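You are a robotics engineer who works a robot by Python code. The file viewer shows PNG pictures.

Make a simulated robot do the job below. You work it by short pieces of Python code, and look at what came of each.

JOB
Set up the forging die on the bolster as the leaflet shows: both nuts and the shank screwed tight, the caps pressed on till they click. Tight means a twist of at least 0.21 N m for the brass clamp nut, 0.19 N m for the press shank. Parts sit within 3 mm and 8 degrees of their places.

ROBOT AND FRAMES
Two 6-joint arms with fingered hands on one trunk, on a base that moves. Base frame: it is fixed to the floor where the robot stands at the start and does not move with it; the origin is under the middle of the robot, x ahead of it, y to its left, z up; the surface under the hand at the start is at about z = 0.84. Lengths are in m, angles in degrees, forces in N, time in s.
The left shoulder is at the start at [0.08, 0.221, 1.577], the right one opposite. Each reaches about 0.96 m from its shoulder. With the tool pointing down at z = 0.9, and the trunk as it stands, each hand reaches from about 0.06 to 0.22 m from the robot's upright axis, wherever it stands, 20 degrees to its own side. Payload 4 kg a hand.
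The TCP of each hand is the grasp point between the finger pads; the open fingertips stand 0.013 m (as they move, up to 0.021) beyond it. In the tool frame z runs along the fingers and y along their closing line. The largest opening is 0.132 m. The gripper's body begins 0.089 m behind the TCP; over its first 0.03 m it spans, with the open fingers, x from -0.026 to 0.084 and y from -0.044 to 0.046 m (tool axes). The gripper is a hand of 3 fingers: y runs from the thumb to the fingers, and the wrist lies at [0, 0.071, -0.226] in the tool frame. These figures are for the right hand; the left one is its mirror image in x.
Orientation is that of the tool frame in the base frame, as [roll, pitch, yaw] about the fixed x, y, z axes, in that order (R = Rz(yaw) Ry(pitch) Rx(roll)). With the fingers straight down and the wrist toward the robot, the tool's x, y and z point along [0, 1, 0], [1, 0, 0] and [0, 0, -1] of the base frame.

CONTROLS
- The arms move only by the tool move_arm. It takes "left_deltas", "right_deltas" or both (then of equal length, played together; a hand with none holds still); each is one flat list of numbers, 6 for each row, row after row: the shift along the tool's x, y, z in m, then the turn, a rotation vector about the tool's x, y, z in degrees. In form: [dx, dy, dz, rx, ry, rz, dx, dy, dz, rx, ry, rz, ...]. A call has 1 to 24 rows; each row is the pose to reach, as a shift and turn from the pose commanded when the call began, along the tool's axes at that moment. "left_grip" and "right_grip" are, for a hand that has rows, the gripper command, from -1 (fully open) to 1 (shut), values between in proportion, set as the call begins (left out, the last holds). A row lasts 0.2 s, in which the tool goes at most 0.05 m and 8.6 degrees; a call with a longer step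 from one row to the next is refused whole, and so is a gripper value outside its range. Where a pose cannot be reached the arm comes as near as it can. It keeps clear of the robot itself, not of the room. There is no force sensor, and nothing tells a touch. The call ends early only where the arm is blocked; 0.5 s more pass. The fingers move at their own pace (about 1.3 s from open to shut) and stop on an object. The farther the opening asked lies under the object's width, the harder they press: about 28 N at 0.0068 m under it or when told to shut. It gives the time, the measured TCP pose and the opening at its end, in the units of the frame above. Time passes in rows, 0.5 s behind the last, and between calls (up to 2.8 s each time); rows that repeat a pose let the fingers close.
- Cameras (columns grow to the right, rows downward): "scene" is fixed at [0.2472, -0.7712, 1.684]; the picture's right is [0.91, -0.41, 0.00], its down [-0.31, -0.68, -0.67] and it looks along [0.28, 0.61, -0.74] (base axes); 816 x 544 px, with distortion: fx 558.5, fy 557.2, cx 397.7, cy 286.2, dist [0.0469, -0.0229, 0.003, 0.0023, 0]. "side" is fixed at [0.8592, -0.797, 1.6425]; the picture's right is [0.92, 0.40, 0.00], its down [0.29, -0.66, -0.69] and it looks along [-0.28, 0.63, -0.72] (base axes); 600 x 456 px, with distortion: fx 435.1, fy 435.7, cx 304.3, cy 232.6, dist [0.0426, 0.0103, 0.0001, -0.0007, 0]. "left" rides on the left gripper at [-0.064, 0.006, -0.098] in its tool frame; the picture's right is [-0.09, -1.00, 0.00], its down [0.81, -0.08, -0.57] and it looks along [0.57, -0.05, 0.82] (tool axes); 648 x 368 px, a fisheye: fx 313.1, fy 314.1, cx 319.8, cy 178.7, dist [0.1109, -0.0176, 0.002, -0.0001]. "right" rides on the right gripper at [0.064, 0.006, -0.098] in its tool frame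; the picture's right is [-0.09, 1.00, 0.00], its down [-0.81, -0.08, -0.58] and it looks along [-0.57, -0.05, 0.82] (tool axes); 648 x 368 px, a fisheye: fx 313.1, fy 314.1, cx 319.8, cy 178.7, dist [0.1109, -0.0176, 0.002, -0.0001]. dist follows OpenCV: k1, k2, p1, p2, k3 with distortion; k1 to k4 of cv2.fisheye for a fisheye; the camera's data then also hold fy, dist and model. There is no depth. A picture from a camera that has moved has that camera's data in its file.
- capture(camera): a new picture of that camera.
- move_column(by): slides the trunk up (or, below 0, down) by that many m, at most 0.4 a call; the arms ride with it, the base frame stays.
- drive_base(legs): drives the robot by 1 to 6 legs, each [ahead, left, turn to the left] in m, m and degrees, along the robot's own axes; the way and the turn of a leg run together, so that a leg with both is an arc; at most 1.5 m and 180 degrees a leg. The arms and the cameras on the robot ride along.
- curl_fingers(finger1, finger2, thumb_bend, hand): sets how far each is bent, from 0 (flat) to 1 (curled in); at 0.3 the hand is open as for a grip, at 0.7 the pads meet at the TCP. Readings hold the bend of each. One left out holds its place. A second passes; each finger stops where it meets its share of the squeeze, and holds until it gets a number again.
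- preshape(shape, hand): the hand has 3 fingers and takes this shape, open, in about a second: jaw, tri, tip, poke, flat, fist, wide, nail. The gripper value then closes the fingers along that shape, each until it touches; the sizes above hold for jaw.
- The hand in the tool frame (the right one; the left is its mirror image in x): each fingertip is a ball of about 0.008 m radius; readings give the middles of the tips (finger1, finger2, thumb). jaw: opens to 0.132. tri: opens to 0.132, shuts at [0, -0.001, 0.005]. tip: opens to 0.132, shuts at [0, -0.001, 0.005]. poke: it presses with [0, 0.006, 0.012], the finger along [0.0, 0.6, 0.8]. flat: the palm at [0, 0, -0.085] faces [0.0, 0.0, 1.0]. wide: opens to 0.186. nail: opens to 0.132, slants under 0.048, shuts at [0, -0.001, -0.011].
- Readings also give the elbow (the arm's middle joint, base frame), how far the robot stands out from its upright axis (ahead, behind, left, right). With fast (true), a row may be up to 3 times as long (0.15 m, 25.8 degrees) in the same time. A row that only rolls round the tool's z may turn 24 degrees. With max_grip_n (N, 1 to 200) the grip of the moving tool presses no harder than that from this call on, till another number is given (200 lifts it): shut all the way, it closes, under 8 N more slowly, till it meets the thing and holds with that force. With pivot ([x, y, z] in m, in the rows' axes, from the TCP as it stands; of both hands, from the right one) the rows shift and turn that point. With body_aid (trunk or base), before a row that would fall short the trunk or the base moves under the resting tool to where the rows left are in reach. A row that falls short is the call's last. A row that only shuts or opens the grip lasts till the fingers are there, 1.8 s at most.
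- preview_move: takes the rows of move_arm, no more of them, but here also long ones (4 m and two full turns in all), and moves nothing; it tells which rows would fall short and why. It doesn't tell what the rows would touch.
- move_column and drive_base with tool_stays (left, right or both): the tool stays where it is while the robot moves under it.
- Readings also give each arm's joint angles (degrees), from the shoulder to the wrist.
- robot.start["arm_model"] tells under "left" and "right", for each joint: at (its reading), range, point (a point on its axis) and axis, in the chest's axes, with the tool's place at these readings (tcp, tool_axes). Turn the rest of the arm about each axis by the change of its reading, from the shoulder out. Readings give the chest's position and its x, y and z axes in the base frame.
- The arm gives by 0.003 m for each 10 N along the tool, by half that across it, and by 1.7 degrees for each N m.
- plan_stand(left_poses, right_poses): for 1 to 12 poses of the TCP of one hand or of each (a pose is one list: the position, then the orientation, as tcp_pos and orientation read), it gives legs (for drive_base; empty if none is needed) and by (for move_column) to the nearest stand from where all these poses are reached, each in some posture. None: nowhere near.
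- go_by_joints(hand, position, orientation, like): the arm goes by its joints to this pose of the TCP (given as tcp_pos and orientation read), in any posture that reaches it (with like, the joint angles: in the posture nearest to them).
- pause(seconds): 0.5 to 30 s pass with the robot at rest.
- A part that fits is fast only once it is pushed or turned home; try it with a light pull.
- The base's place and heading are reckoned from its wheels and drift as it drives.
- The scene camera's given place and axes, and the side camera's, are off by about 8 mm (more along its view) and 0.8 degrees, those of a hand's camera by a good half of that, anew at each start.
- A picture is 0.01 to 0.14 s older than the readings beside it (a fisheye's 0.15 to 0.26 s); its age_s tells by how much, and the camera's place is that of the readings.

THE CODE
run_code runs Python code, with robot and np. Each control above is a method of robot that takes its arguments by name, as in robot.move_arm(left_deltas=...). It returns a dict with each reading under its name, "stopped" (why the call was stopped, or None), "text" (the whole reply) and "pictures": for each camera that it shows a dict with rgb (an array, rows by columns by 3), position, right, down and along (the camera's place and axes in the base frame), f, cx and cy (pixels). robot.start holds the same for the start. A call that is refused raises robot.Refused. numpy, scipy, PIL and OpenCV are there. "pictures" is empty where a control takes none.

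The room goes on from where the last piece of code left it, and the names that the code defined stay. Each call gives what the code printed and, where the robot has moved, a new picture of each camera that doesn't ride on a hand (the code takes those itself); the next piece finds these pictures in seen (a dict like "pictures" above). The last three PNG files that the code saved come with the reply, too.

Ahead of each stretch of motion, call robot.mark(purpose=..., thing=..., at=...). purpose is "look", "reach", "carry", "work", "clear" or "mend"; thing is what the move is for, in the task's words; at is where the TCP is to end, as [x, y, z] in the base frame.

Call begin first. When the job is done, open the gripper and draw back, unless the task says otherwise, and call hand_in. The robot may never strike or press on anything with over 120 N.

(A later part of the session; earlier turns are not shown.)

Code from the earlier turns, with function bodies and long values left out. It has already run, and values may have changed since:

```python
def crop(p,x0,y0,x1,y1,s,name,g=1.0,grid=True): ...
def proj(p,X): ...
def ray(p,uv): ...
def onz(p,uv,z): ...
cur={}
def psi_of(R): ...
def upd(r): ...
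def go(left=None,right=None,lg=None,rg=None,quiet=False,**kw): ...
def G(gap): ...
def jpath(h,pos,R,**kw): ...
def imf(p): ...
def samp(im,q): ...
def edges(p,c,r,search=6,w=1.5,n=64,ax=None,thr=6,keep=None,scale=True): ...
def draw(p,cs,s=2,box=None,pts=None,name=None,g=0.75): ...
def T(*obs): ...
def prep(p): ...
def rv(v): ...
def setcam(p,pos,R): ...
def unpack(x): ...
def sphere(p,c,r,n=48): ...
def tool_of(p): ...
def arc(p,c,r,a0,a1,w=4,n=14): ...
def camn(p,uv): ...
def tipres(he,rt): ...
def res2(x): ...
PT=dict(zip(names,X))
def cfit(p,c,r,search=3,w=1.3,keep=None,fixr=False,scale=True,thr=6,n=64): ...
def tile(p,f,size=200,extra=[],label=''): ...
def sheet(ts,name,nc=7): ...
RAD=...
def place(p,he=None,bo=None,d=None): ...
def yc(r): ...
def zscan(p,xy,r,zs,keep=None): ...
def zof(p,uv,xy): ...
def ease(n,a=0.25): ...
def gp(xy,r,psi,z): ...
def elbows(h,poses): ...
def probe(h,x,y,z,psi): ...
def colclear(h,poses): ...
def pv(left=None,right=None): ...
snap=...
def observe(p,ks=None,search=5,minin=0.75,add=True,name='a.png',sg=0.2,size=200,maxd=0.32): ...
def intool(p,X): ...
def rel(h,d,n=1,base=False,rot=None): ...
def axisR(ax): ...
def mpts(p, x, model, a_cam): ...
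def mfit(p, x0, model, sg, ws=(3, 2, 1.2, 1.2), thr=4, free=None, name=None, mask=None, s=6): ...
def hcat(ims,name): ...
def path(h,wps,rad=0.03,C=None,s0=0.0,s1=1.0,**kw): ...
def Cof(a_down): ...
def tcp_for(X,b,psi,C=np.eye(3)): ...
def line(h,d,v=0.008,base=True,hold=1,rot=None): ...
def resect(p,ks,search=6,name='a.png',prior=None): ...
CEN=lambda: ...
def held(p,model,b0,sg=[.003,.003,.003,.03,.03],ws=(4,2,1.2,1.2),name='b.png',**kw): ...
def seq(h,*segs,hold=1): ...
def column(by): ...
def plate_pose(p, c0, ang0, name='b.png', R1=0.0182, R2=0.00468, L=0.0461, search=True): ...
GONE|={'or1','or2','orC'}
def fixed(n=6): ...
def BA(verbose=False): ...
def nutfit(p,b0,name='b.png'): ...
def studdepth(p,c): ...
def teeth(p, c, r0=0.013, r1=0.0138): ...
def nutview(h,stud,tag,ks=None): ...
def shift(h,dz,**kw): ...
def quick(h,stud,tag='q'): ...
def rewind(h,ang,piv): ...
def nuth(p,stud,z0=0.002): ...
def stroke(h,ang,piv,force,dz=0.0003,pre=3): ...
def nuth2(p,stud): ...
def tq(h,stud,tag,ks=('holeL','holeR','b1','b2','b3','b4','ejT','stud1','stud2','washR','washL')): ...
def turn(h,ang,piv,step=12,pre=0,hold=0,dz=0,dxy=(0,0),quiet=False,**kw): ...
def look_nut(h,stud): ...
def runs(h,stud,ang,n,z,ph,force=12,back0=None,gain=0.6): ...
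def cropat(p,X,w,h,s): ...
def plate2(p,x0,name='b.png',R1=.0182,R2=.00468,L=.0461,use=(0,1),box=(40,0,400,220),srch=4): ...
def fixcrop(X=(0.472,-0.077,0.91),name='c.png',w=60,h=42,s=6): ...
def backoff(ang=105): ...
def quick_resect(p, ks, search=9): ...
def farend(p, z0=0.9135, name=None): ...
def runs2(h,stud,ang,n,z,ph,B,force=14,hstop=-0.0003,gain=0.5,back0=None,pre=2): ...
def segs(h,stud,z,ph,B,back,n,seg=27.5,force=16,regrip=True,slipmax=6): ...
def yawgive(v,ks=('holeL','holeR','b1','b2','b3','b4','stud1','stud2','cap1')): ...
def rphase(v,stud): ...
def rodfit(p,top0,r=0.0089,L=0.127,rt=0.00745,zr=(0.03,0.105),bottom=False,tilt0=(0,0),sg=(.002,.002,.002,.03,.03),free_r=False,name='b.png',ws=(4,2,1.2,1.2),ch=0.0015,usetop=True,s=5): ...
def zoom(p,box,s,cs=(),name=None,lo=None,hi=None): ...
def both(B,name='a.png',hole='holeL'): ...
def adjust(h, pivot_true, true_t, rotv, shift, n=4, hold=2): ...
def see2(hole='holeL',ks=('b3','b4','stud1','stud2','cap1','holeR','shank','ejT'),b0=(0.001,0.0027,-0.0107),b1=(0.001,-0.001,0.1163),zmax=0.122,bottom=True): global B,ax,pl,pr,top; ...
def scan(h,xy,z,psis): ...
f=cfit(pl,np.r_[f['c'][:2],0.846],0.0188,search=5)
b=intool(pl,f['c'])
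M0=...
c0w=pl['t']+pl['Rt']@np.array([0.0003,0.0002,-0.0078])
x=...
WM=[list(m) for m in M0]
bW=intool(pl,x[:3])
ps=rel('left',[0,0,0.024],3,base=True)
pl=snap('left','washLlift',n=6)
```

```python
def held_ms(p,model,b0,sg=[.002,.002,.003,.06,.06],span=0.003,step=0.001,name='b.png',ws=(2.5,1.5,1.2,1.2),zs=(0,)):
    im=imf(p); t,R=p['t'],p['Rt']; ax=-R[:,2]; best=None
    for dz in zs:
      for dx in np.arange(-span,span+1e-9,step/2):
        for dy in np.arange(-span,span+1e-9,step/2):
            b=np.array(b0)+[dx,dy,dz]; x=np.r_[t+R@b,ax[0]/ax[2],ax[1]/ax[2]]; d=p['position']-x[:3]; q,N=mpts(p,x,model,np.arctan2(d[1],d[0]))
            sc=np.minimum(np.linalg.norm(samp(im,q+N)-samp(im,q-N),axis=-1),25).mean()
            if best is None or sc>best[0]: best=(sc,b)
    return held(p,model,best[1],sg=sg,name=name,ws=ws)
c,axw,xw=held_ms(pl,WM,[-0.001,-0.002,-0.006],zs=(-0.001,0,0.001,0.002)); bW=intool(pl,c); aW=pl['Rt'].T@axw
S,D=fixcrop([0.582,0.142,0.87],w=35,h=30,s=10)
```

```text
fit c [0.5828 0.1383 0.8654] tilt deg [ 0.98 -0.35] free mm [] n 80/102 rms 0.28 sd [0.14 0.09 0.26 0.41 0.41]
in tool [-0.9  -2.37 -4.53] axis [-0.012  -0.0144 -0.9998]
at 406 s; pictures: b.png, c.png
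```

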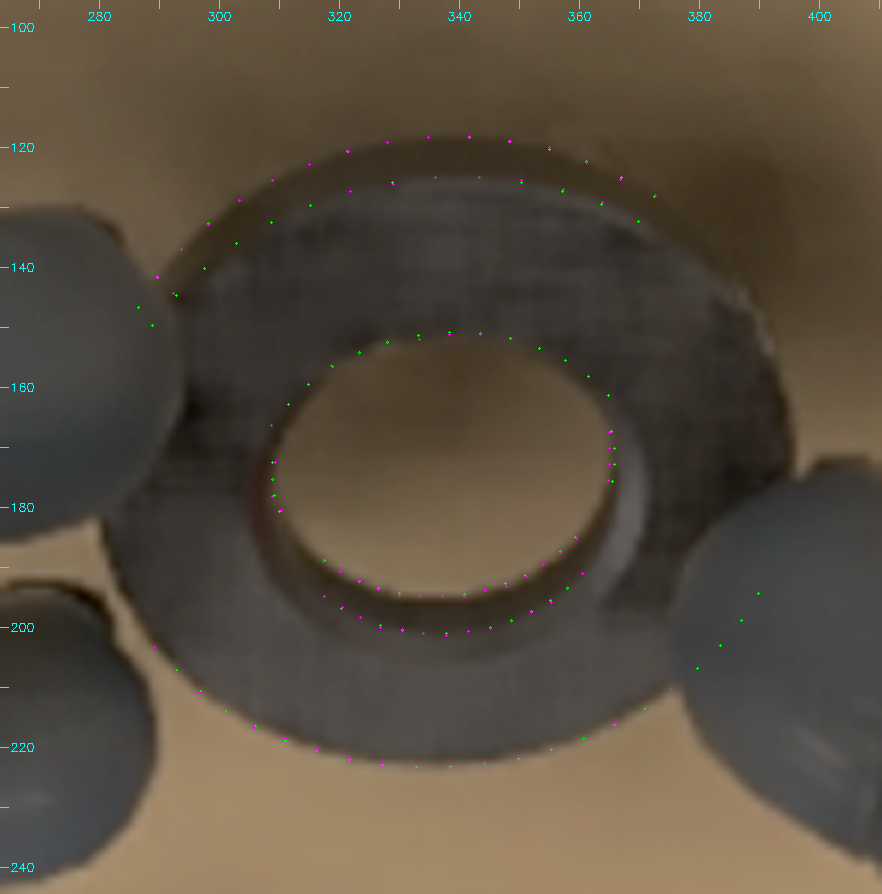

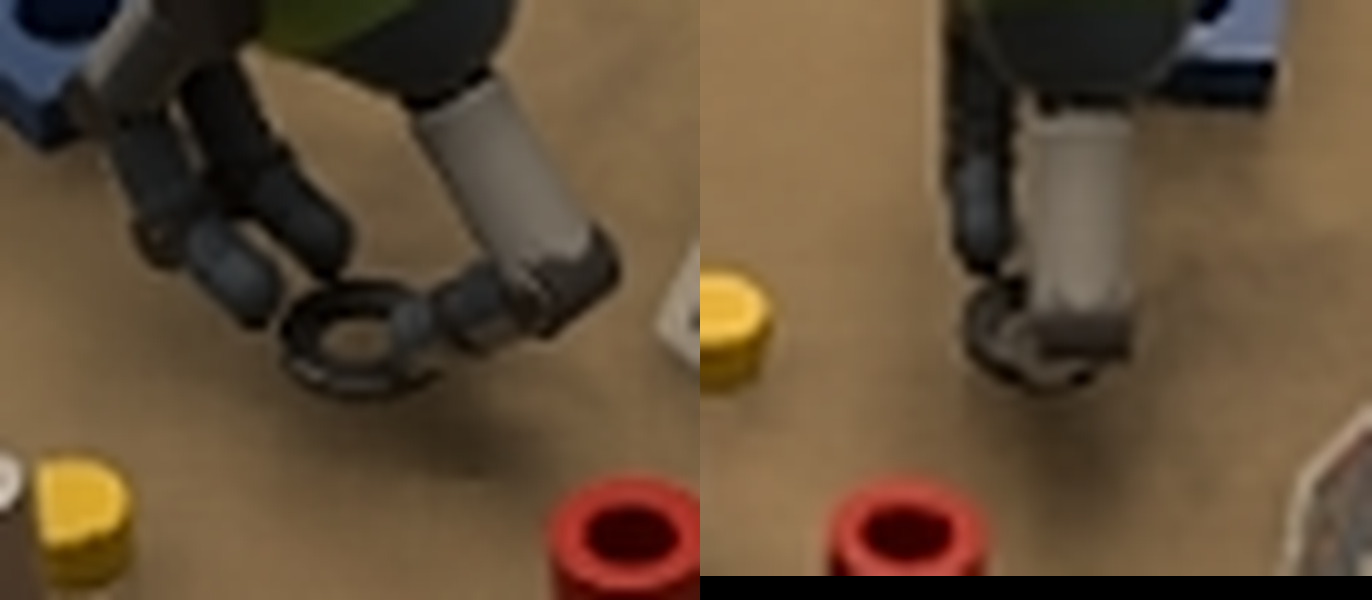

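```python
PT['topL']=np.r_[PT['holeL'][:2],0.975]; PT['topR']=np.r_[PT['holeR'][:2],0.975]; RAD['topL']=RAD['topR']=0.00745
p0=cur['left'][0]; tw=np.array(tcp_for(PT['topL']+[0,0,0.0115],bW,58)); tw[:2]+=[0.0005,-0.0003]
ps=path('left',[(p0[0]-0.005,p0[1]-0.005,0.93,108),(0.535,0.085,0.998,85),(tw[0],tw[1],0.998,60),tuple(tw)],rad=[0.03,0.04,0.012],vs=0.032,vr=6.5,a=0.25); ps+=[ps[-1]]*2
print(np.round([[*q,psi_of(R)] for q,R in ps],3))
if pv(ps):
    go(left=ps); GONE.add('washL') if isinstance(GONE,set) else GONE.append('washL')
    pl=snap('left','washLover',n=8); quick_resect(pl,['b3','b4','stud1','stud2','cap1','shank','ejT','topR'],search=6)
    c,axw,xw=held_ms(pl,WM,bW,zs=(-0.001,0,0.001),span=0.002); print(c-PT['topL'])
    draw(pl,[(PT['topL'],.00745),(PT['holeL'],.00915),(PT['topR'],.00745)],2,None,name='a.png')
```

```text
[[  0.581   0.139   0.874 113.592]
 [  0.579   0.137   0.898 111.234]
 [  0.575   0.132   0.927 107.181]
 [  0.564   0.12    0.951 101.022]
 [  0.553   0.106   0.969  94.734]
 [  0.541   0.092   0.986  88.446]
 [  0.525   0.076   0.996  82.157]
 [  0.507   0.057   0.998  75.869]
 [  0.488   0.038   0.998  69.598]
 [  0.472   0.022   0.998  64.272]
 [  0.461   0.011   0.996  60.436]
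 [  0.459   0.009   0.986  58.528]
 [  0.459   0.009   0.982  58.   ]
 [  0.459   0.009   0.982  58.   ]
 [  0.459   0.009   0.982  58.   ]]
left rows 15 min margin 19.1 at 10 step 0.030 6.3 jump 6
   column 0.144 elbow z 1.201
every row is in reach
left tcp [0.459  0.0102 0.9817] ori [180.0, 0.2, 148.1] psi 58.1 gap 0.0266 d_cmd [ 0.1  1.  -0.3] q [-32.5, -16.0, 0.0, 112.8, 40.1, -94.7, 94.8] tips [[-0.012, 0.0203, -0.0119], [0.0128, 0.0203, -0.0118], [-0.0007, -0.0222, -0.0132]] bend [0.69, 0.68, 0.48]
view 149 ['b4', 'stud1', 'cap1'] res px 0.67 d [-0.24  0.34  2.21  0.22 -0.01 -0.  ] true-cmd [-0.67  1.31  1.93]
fit c [0.4574 0.0077 0.9881] tilt deg [-1.01 -0.04] free mm [] n 79/102 rms 0.24 sd [0.13 0.07 0.25 0.37 0.38]
in tool [-0.76 -2.79 -4.17] axis [ 0.0138 -0.006  -0.9999]
[-0.0005  0.0007  0.0131]
at 410 s; pictures: scene, side, b.png, a.png
```

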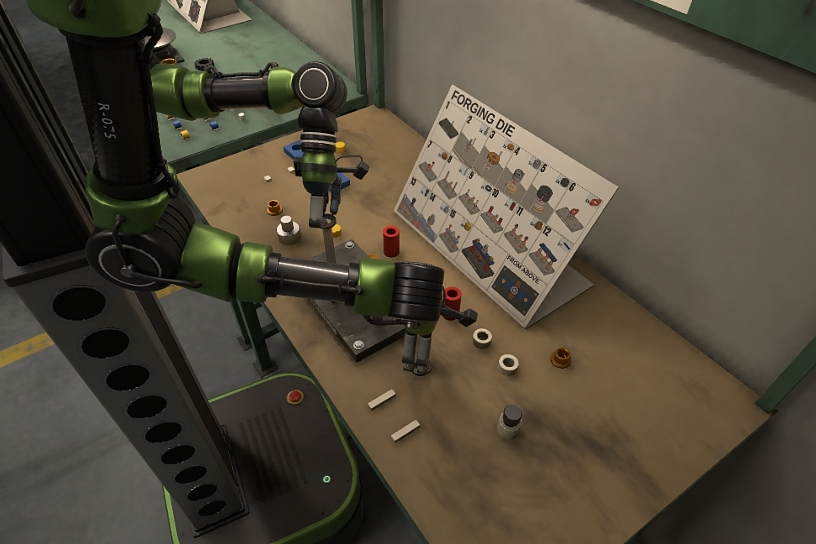

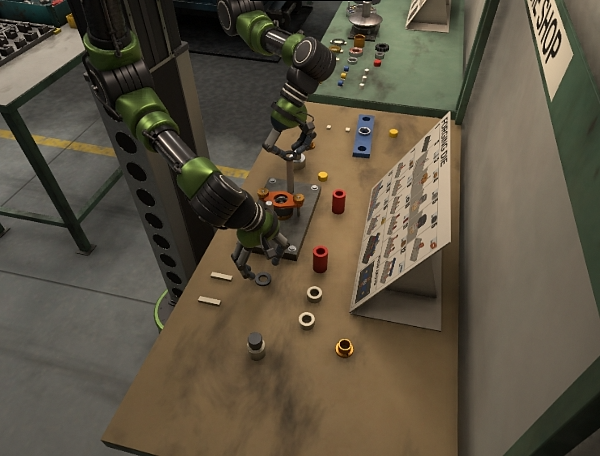

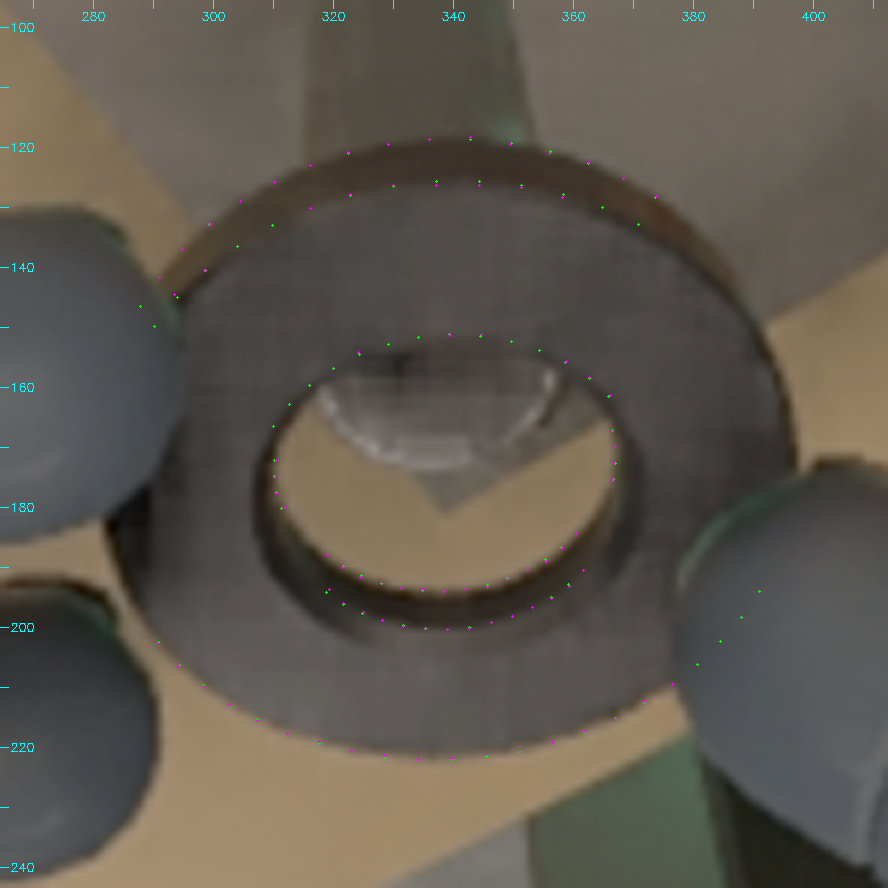

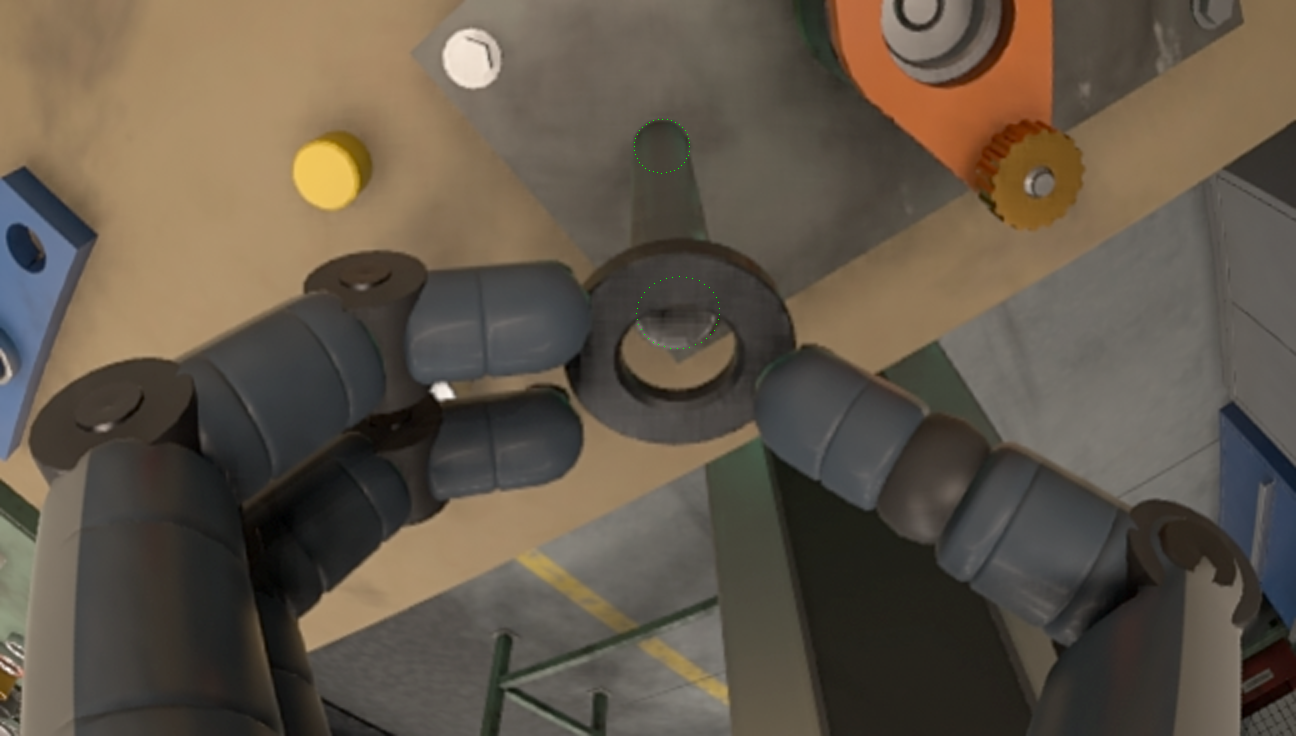

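```python
bW=intool(pl,c)
ps=seq('left',([0.0006,-0.0002,-0.004],0.004),([0,0,-0.016],0.004),hold=0); go(left=ps)
pl=snap('left','washLon',n=6); quick_resect(pl,['b3','b4','stud1','cap1','shank','ejT'],search=6)
c,axw,xw=held_ms(pl,[WM[i] for i in (0,1,4,5)],bW,zs=(-0.001,0,0.001),span=0.002); f=cfit(pl,PT['topL'],0.00745,search=4); print(c-PT['topL'],f['c']-PT['topL'],f['r'],f['inl'])
draw(pl,[(f['c'],.00745),(PT['holeL'],.00915)],2,None,name='a.png');
```

```text
left tcp [0.4594 0.0089 0.9619] ori [180.0, 0.1, 148.1] psi 58.1 gap 0.0266 d_cmd [-0.1 -0.1 -0.1] q [-32.6, -15.8, 0.0, 109.3, 40.0, -92.2, 92.7] tips [[-0.012, 0.0203, -0.0119], [0.0128, 0.0203, -0.0118], [-0.0007, -0.0222, -0.0132]] bend [0.69, 0.68, 0.48]
view 150 ['b4', 'stud1', 'cap1'] res px 0.56 d [-0.81  0.64  0.32  0.21 -0.02 -0.09] true-cmd [-1.4   1.18  1.2 ]
fit c [0.4573 0.0073 0.9674] tilt deg [-1.47 -0.23] free mm [] n 55/66 rms 0.25 sd [0.14 0.08 0.26 0.35 0.36]
in tool [-0.82 -2.81 -4.25] axis [ 0.0202 -0.0133 -0.9997]
[-0.0006  0.0003 -0.0076] [0.0006 0.0001 0.    ] 0.007463965211896223 0.90625
at 411 s; pictures: scene, side, b.png, a.png
```

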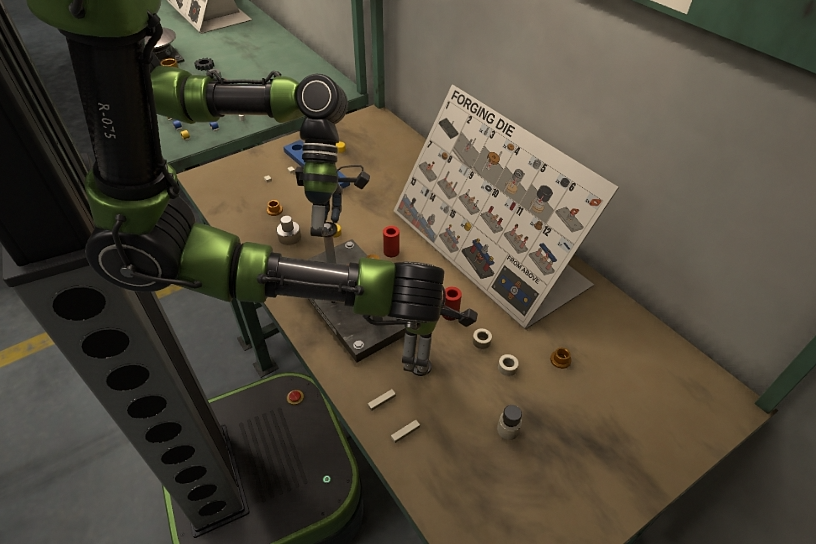

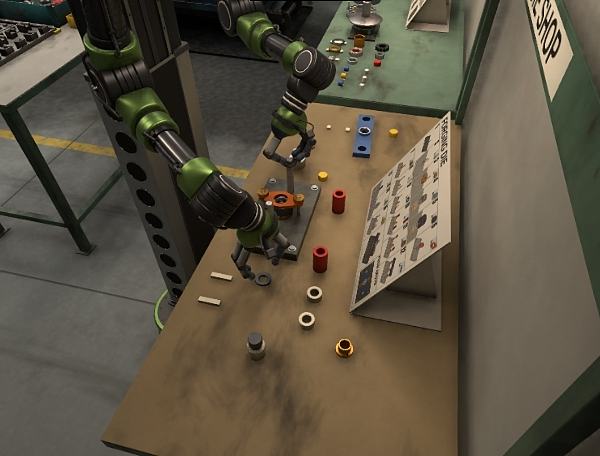

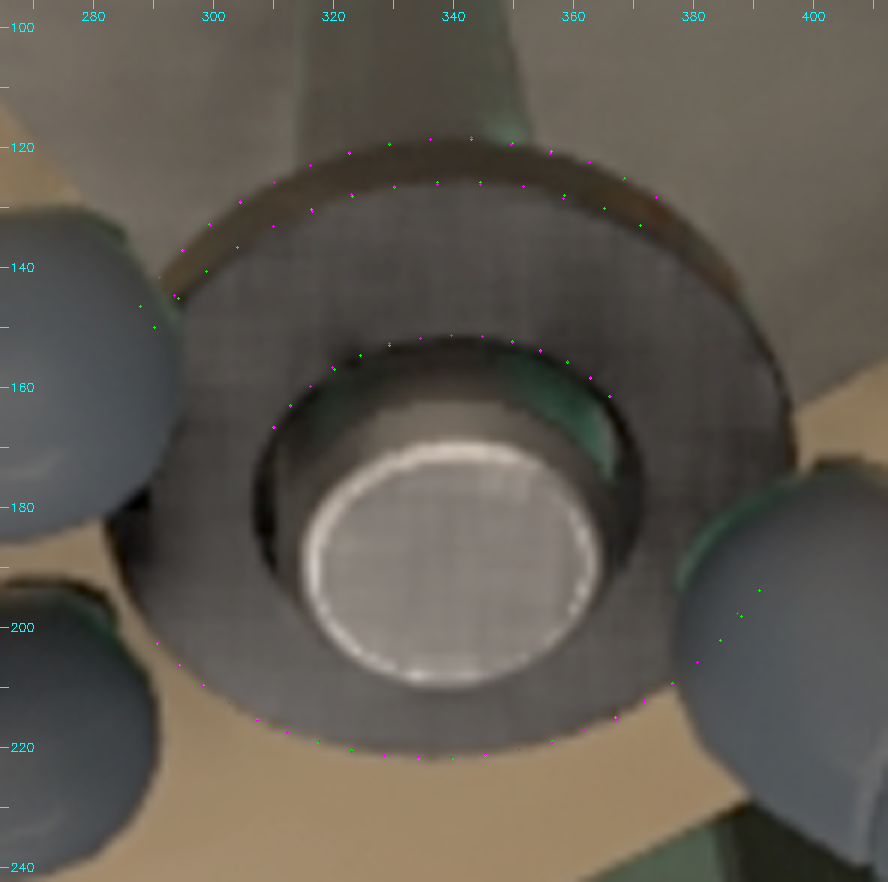

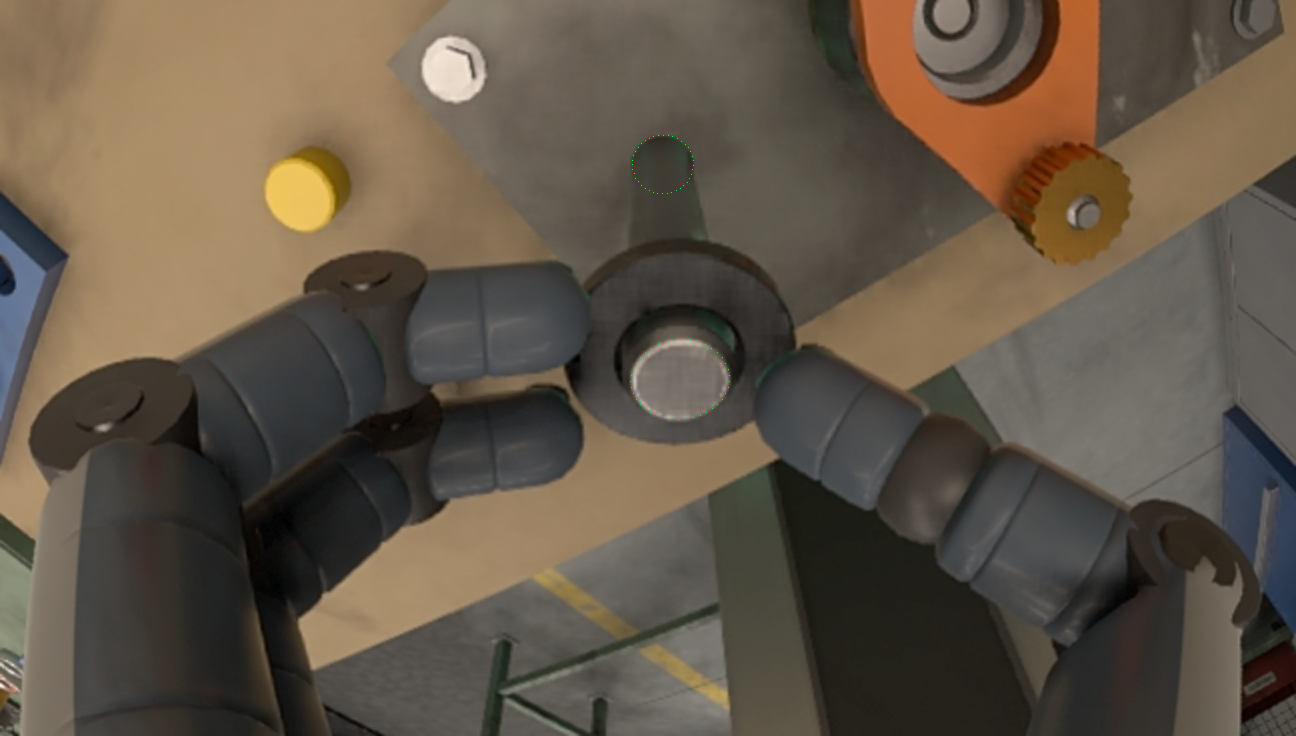

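```python
def twist_down(h,b,dz,dpsi,n,dxy=(0,0),hold=1):
    p,R=cur[h]; X=p+R@np.array(b); ps=[]
    for s in ease(n,0.3):
        R2=rv([0,0,np.radians(dpsi)*s])@R; ps.append((X+np.array([*dxy,dz])*s-R2@np.array(b),R2))
    return ps+[ps[-1]]*hold
ps=twist_down('left',bW,0.8945-cur['left'][0][2],-26,8,dxy=(0.0003,0))
if pv(ps):
    go(left=ps)
    pl=snap('left','washLbottom',n=4); crop(pl,0,0,648,368,2,'a.png',grid=False)
    S,D=fixcrop([0.458,0.007,0.92],w=45,h=42,s=8)
```

```text
left rows 9 min margin 14.9 at 7 step 0.011 4.4 jump 4
   column 0.164 elbow z 1.201
every row is in reach
left tcp [0.4616 0.0085 0.895 ] ori [-179.8, -0.1, 122.1] psi 32.1 gap 0.0266 d_cmd [0.7 0.1 0.5] q [-33.7, -9.2, 0.0, 92.2, 36.5, -99.7, 66.7] tips [[-0.0122, 0.0196, -0.0122], [0.0128, 0.0203, -0.0118], [-0.0007, -0.0222, -0.0132]] bend [0.69, 0.68, 0.48]
at 414 s; pictures: scene, side, a.png, c.png
```

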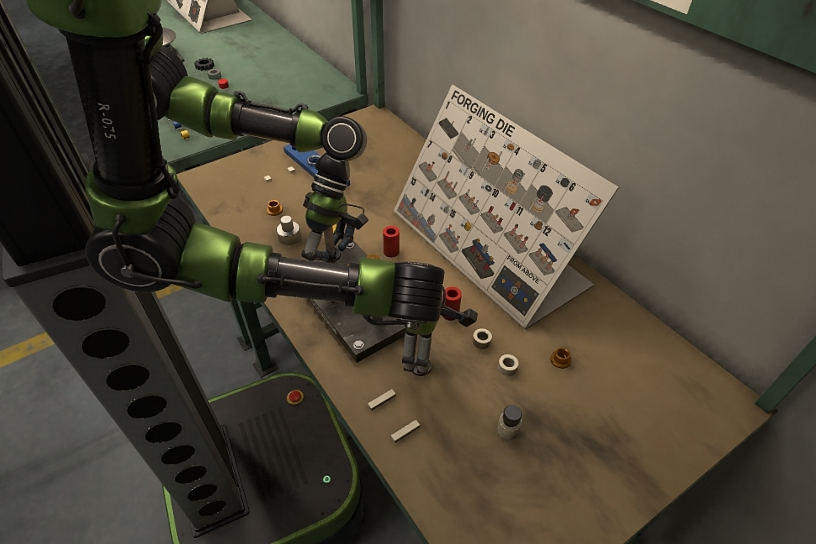

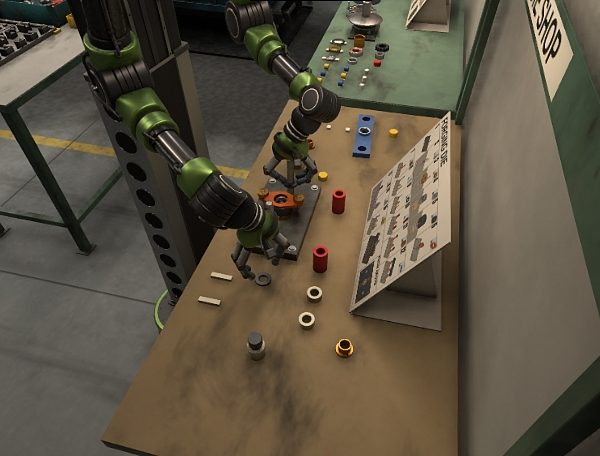

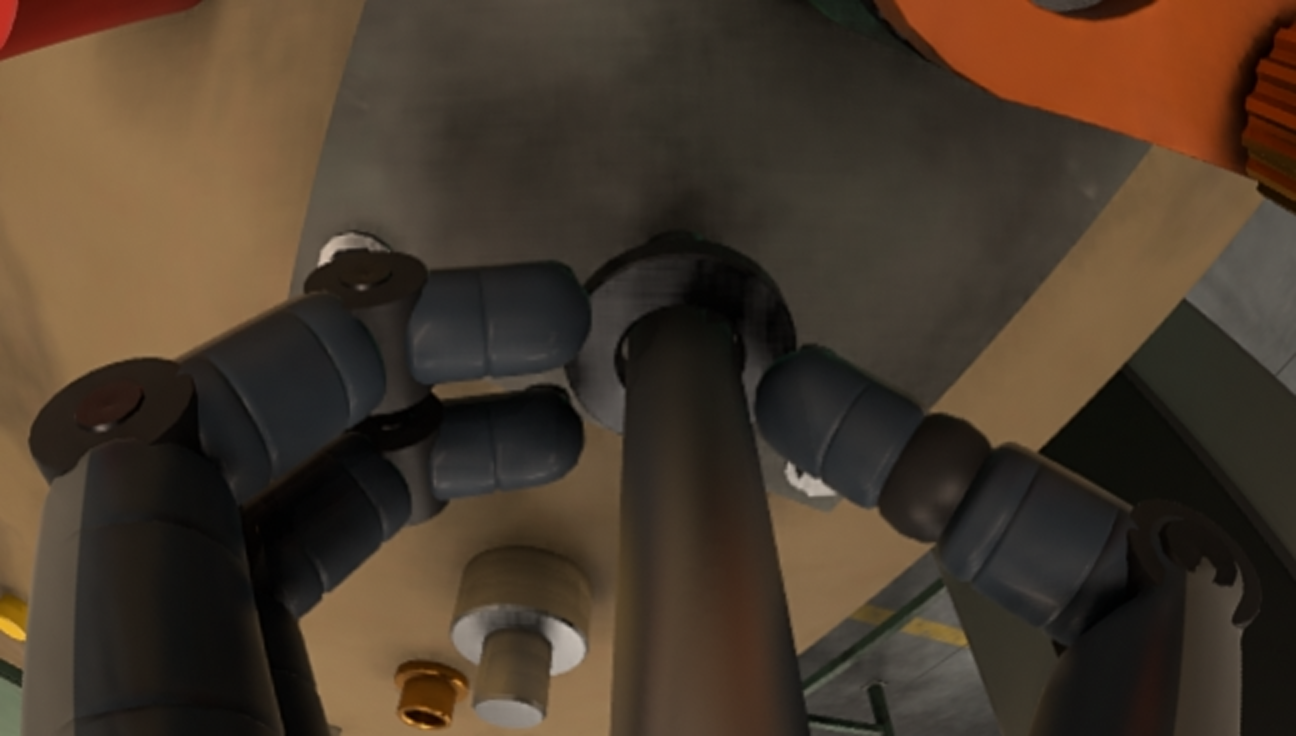

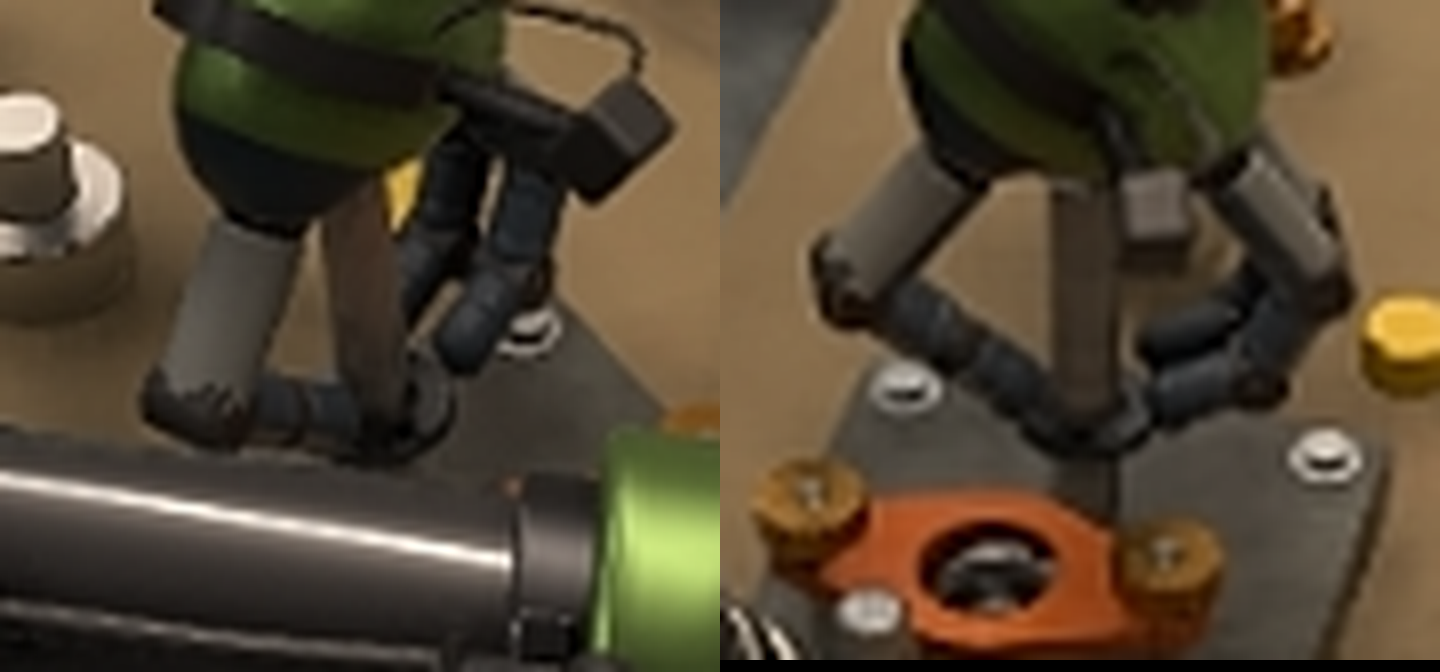

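```python
def onplane(p,uv,X0,n):
    v=ray(p,np.array(uv,float).reshape(-1,2)); t=((X0-p['position'])@n)/(v@n); return p['position']+v*t[:,None]
t,R=cur['left']
u,v=np.round(proj(D,np.array([0.458,0.007,0.92]))[0]).astype(int); w,h,s=36,33,10
def fromcrop(x,y): return (u-w+(x-720+.5)/s-.5, v-h+(y+.5)/s-.5)
for nm,xy,xo in (('thumb knuckle',(850,275),0),('thumb knuckle outer',(812,265),0),('thumb knuckle low',(850,328),0),('thumb dip',(975,362),0),('f1 pip',(1320,270),-0.012),('f1 pip outer',(1355,285),-0.012),('f1 dip',(1260,378),-0.012),('f1 dip low',(1265,408),-0.012),('f1 tip',(1170,398),-0.012)):
    X=onplane(D,fromcrop(*xy),t+R@[xo,0,0],R[:,0])[0]; print(nm,np.round(R.T@(X-t)*1000))
pr=snap('right','washRhover2',n=8); quick_resect(pr,['b1','sprR','topR'],search=4)
print('strip',onz(pr,np.array([[1052,140],[1085,110],[1160,232],[1133,256]])/2.,0.847))
print('corner',onz(pr,np.array([[284,329],[721,558]])/2.,0.8663))
x,im=mfit(pr,[*PT['washR'][:2],0.8458,0,0],WM,[.003,.003,.0005,.001,.001],name='b.png',ws=(4,2,1.2,1.2)); PT['washR']=x[:3]; print(intool(pr,x[:3]),pr['t']-pr['cmd'][0])
draw(pr,[],2,None,name='a.png');
```

```text
thumb knuckle [ -0. -62. -53.]
thumb knuckle outer [ -0. -71. -57.]
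thumb knuckle low [  0. -63. -36.]
thumb dip [  0. -31. -21.]
f1 pip [-12.  58. -51.]
f1 pip outer [-12.  67. -45.]
f1 dip [-12.  43. -17.]
f1 dip low [-12.  44.  -7.]
f1 tip [-12.  19. -13.]
view 152 ['b1'] res px 0.01 d [ 0.75  0.04 -0.78 -0.   -0.   -0.01] true-cmd [-0.37  1.19  1.9 ]
strip [[ 0.4672 -0.365   0.847 ]
 [ 0.4684 -0.3763  0.847 ]
 [ 0.4192 -0.3838  0.847 ]
 [ 0.4179 -0.3732  0.847 ]]
corner [[ 0.5664 -0.1972  0.8663]
 [ 0.4251 -0.2204  0.8663]]
fit c [ 0.5194 -0.2731  0.8459] tilt deg [-0. -0.] free mm [] n 85/102 rms 0.31 sd [0.09 0.08 0.26 0.06 0.06]
[0.001  0.0009 0.042 ] [-0.0004  0.0012  0.0019]
at 414 s; pictures: b.png, a.png
```

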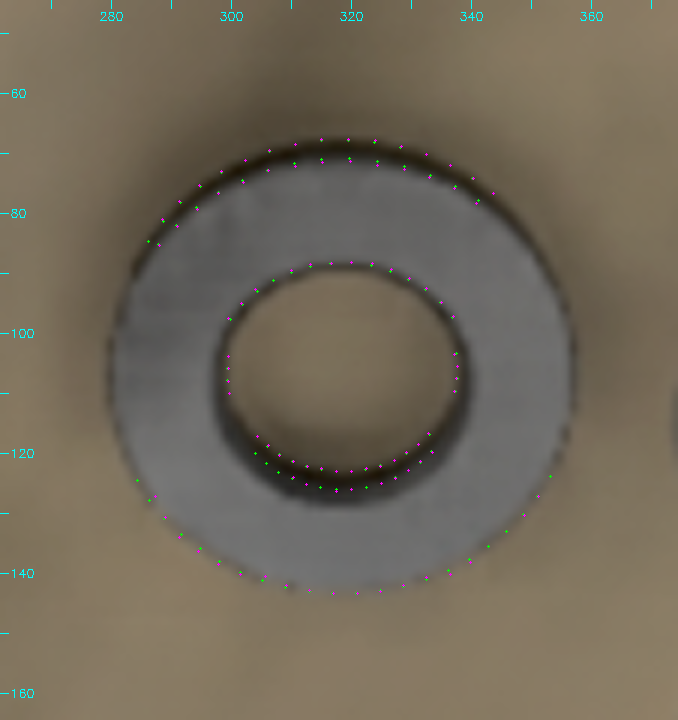

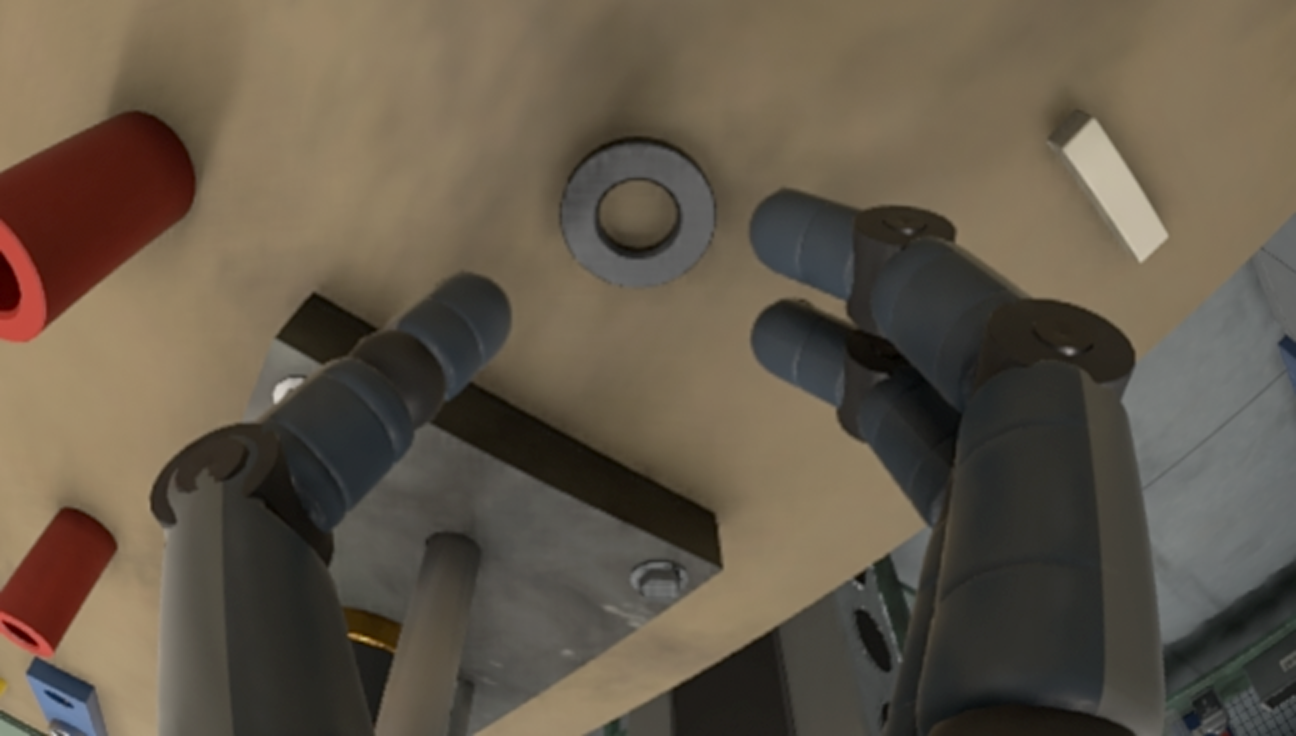

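```python
robot.mark(purpose='reach',thing='right spring washer',at=[0.520,-0.273,0.838])
r=upd(robot.preshape(shape='nail',hand='right'))
pr=snap('right','nailopenR',n=6); x,im=mfit(pr,[*PT['washR'],0,0],WM,[.003,.003,.0003,.001,.001],name=None,ws=(4,2,1.2,1.2)); b=intool(pr,x[:3]); print(b,pr['t']-pr['cmd'][0])
p0,R0=cur['right']; Xw=p0+R0@np.array([b[0],b[1],0]); gw=gp(Xw[:2],0.0188,222,0.8378)
pr_=rel('right',[0,0,0],4)+path('right',[(gw[0],gw[1],0.865,222),(gw[0],gw[1],0.845,222)],rad=0.005,vs=0.008,vr=4)
c0_=cur['right']; cur['right']=pr_[-1]; pr_+=line('right',[0,0,0.8378-0.845],v=0.003,hold=2); cur['right']=c0_
p0=cur['left'][0]; gs=gp(PT['sprL'][:2],0.017,90,0.935)
pl_=rel('left',[0,0,0],3)+path('left',[(p0[0],p0[1],0.96,45),(p0[0],p0[1],1.005,58),(gs[0]-0.02,gs[1],1.0,85),gs],rad=[0.02,0.018,0.04],a=0.2); pl_+=[pl_[-1]]*2
print(np.round([[*q,psi_of(R)] for q,R in pl_],3),len(pr_))
if pv(pl_,pr_):
    go(pl_,pr_,lg=G(0.046),rg=G(0.046))
    pr=snap('right','washRdown',n=6); c,axw,xw=held_ms(pr,WM,[0,0.001,-0.007],sg=[.002,.002,.002,.005,.005]); print(pr['t']-pr['cmd'][0])
    pl=snap('left','sprLhover',n=6); crop(pl,0,0,648,368,2,'a.png',grid=False)
    S,D=fixcrop([0.458,0.007,0.90],w=45,h=42,s=8)
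```

```text
fit c [ 0.5186 -0.273   0.8462] tilt deg [ 0. -0.] free mm [] n 88/102 rms 0.32 sd [0.08 0.08 0.23 0.06 0.06]
[0.0008 0.0009 0.0424] [-0.001   0.0012  0.0027]
[[ 0.461  0.008  0.894 32.   ]
 [ 0.461  0.008  0.894 32.   ]
 [ 0.461  0.008  0.894 32.   ]
 [ 0.461  0.008  0.916 36.233]
 [ 0.461  0.008  0.952 43.596]
 [ 0.461  0.008  0.982 51.258]
 [ 0.467  0.009  1.003 58.92 ]
 [ 0.497  0.01   1.003 66.582]
 [ 0.529  0.012  1.002 74.244]
 [ 0.561  0.014  0.997 81.906]
 [ 0.584  0.015  0.967 87.51 ]
 [ 0.591  0.015  0.943 89.35 ]
 [ 0.594  0.015  0.935 90.   ]
 [ 0.594  0.015  0.935 90.   ]
 [ 0.594  0.015  0.935 90.   ]] 16
left rows 15 min margin 14.0 at 4 step 0.037 7.7 jump 9
   column 0.162 elbow z 1.200
right rows 16 min margin 40.8 at 0 step 0.007 3.4 jump 3
   column 0.090 elbow z 1.208
every row is in reach
left tcp [0.5927 0.0135 0.9347] ori [-179.9, -0.1, 179.9] psi 89.9 gap 0.0454 d_cmd [-0.8 -1.2 -0.3] q [-21.9, -3.4, 0.0, 93.4, 38.0, -76.2, 107.1] tips [[-0.0118, 0.0301, -0.0103], [0.0112, 0.0303, -0.0101], [0.0006, -0.0323, -0.0121]] bend [0.6, 0.6, 0.48]
right tcp [ 0.5206 -0.2731  0.8399] ori [179.8, -0.2, -48.0] psi 222.0 gap 0.0452 d_cmd [0.2 0.2 2.1] q [24.9, -18.7, 0.0, 90.4, 42.1, -61.2, 95.4] tips [[0.0114, 0.0314, -0.0098], [-0.0124, 0.0303, -0.011], [0.0, -0.032, -0.011]] bend [0.6, 0.6, 0.48]
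fit c [ 0.5185 -0.2736  0.8462] tilt deg [ 0.21 -0.06] free mm [] n 77/102 rms 0.35 sd [0.09 0.11 0.22 0.24 0.24]
in tool [-0.68  1.75 -6.9 ] axis [ 0.0069  0.0014 -1.    ]
[-0.0001  0.0004  0.0015]
at 420 s; pictures: scene, side, b.png, a.png, c.png
```

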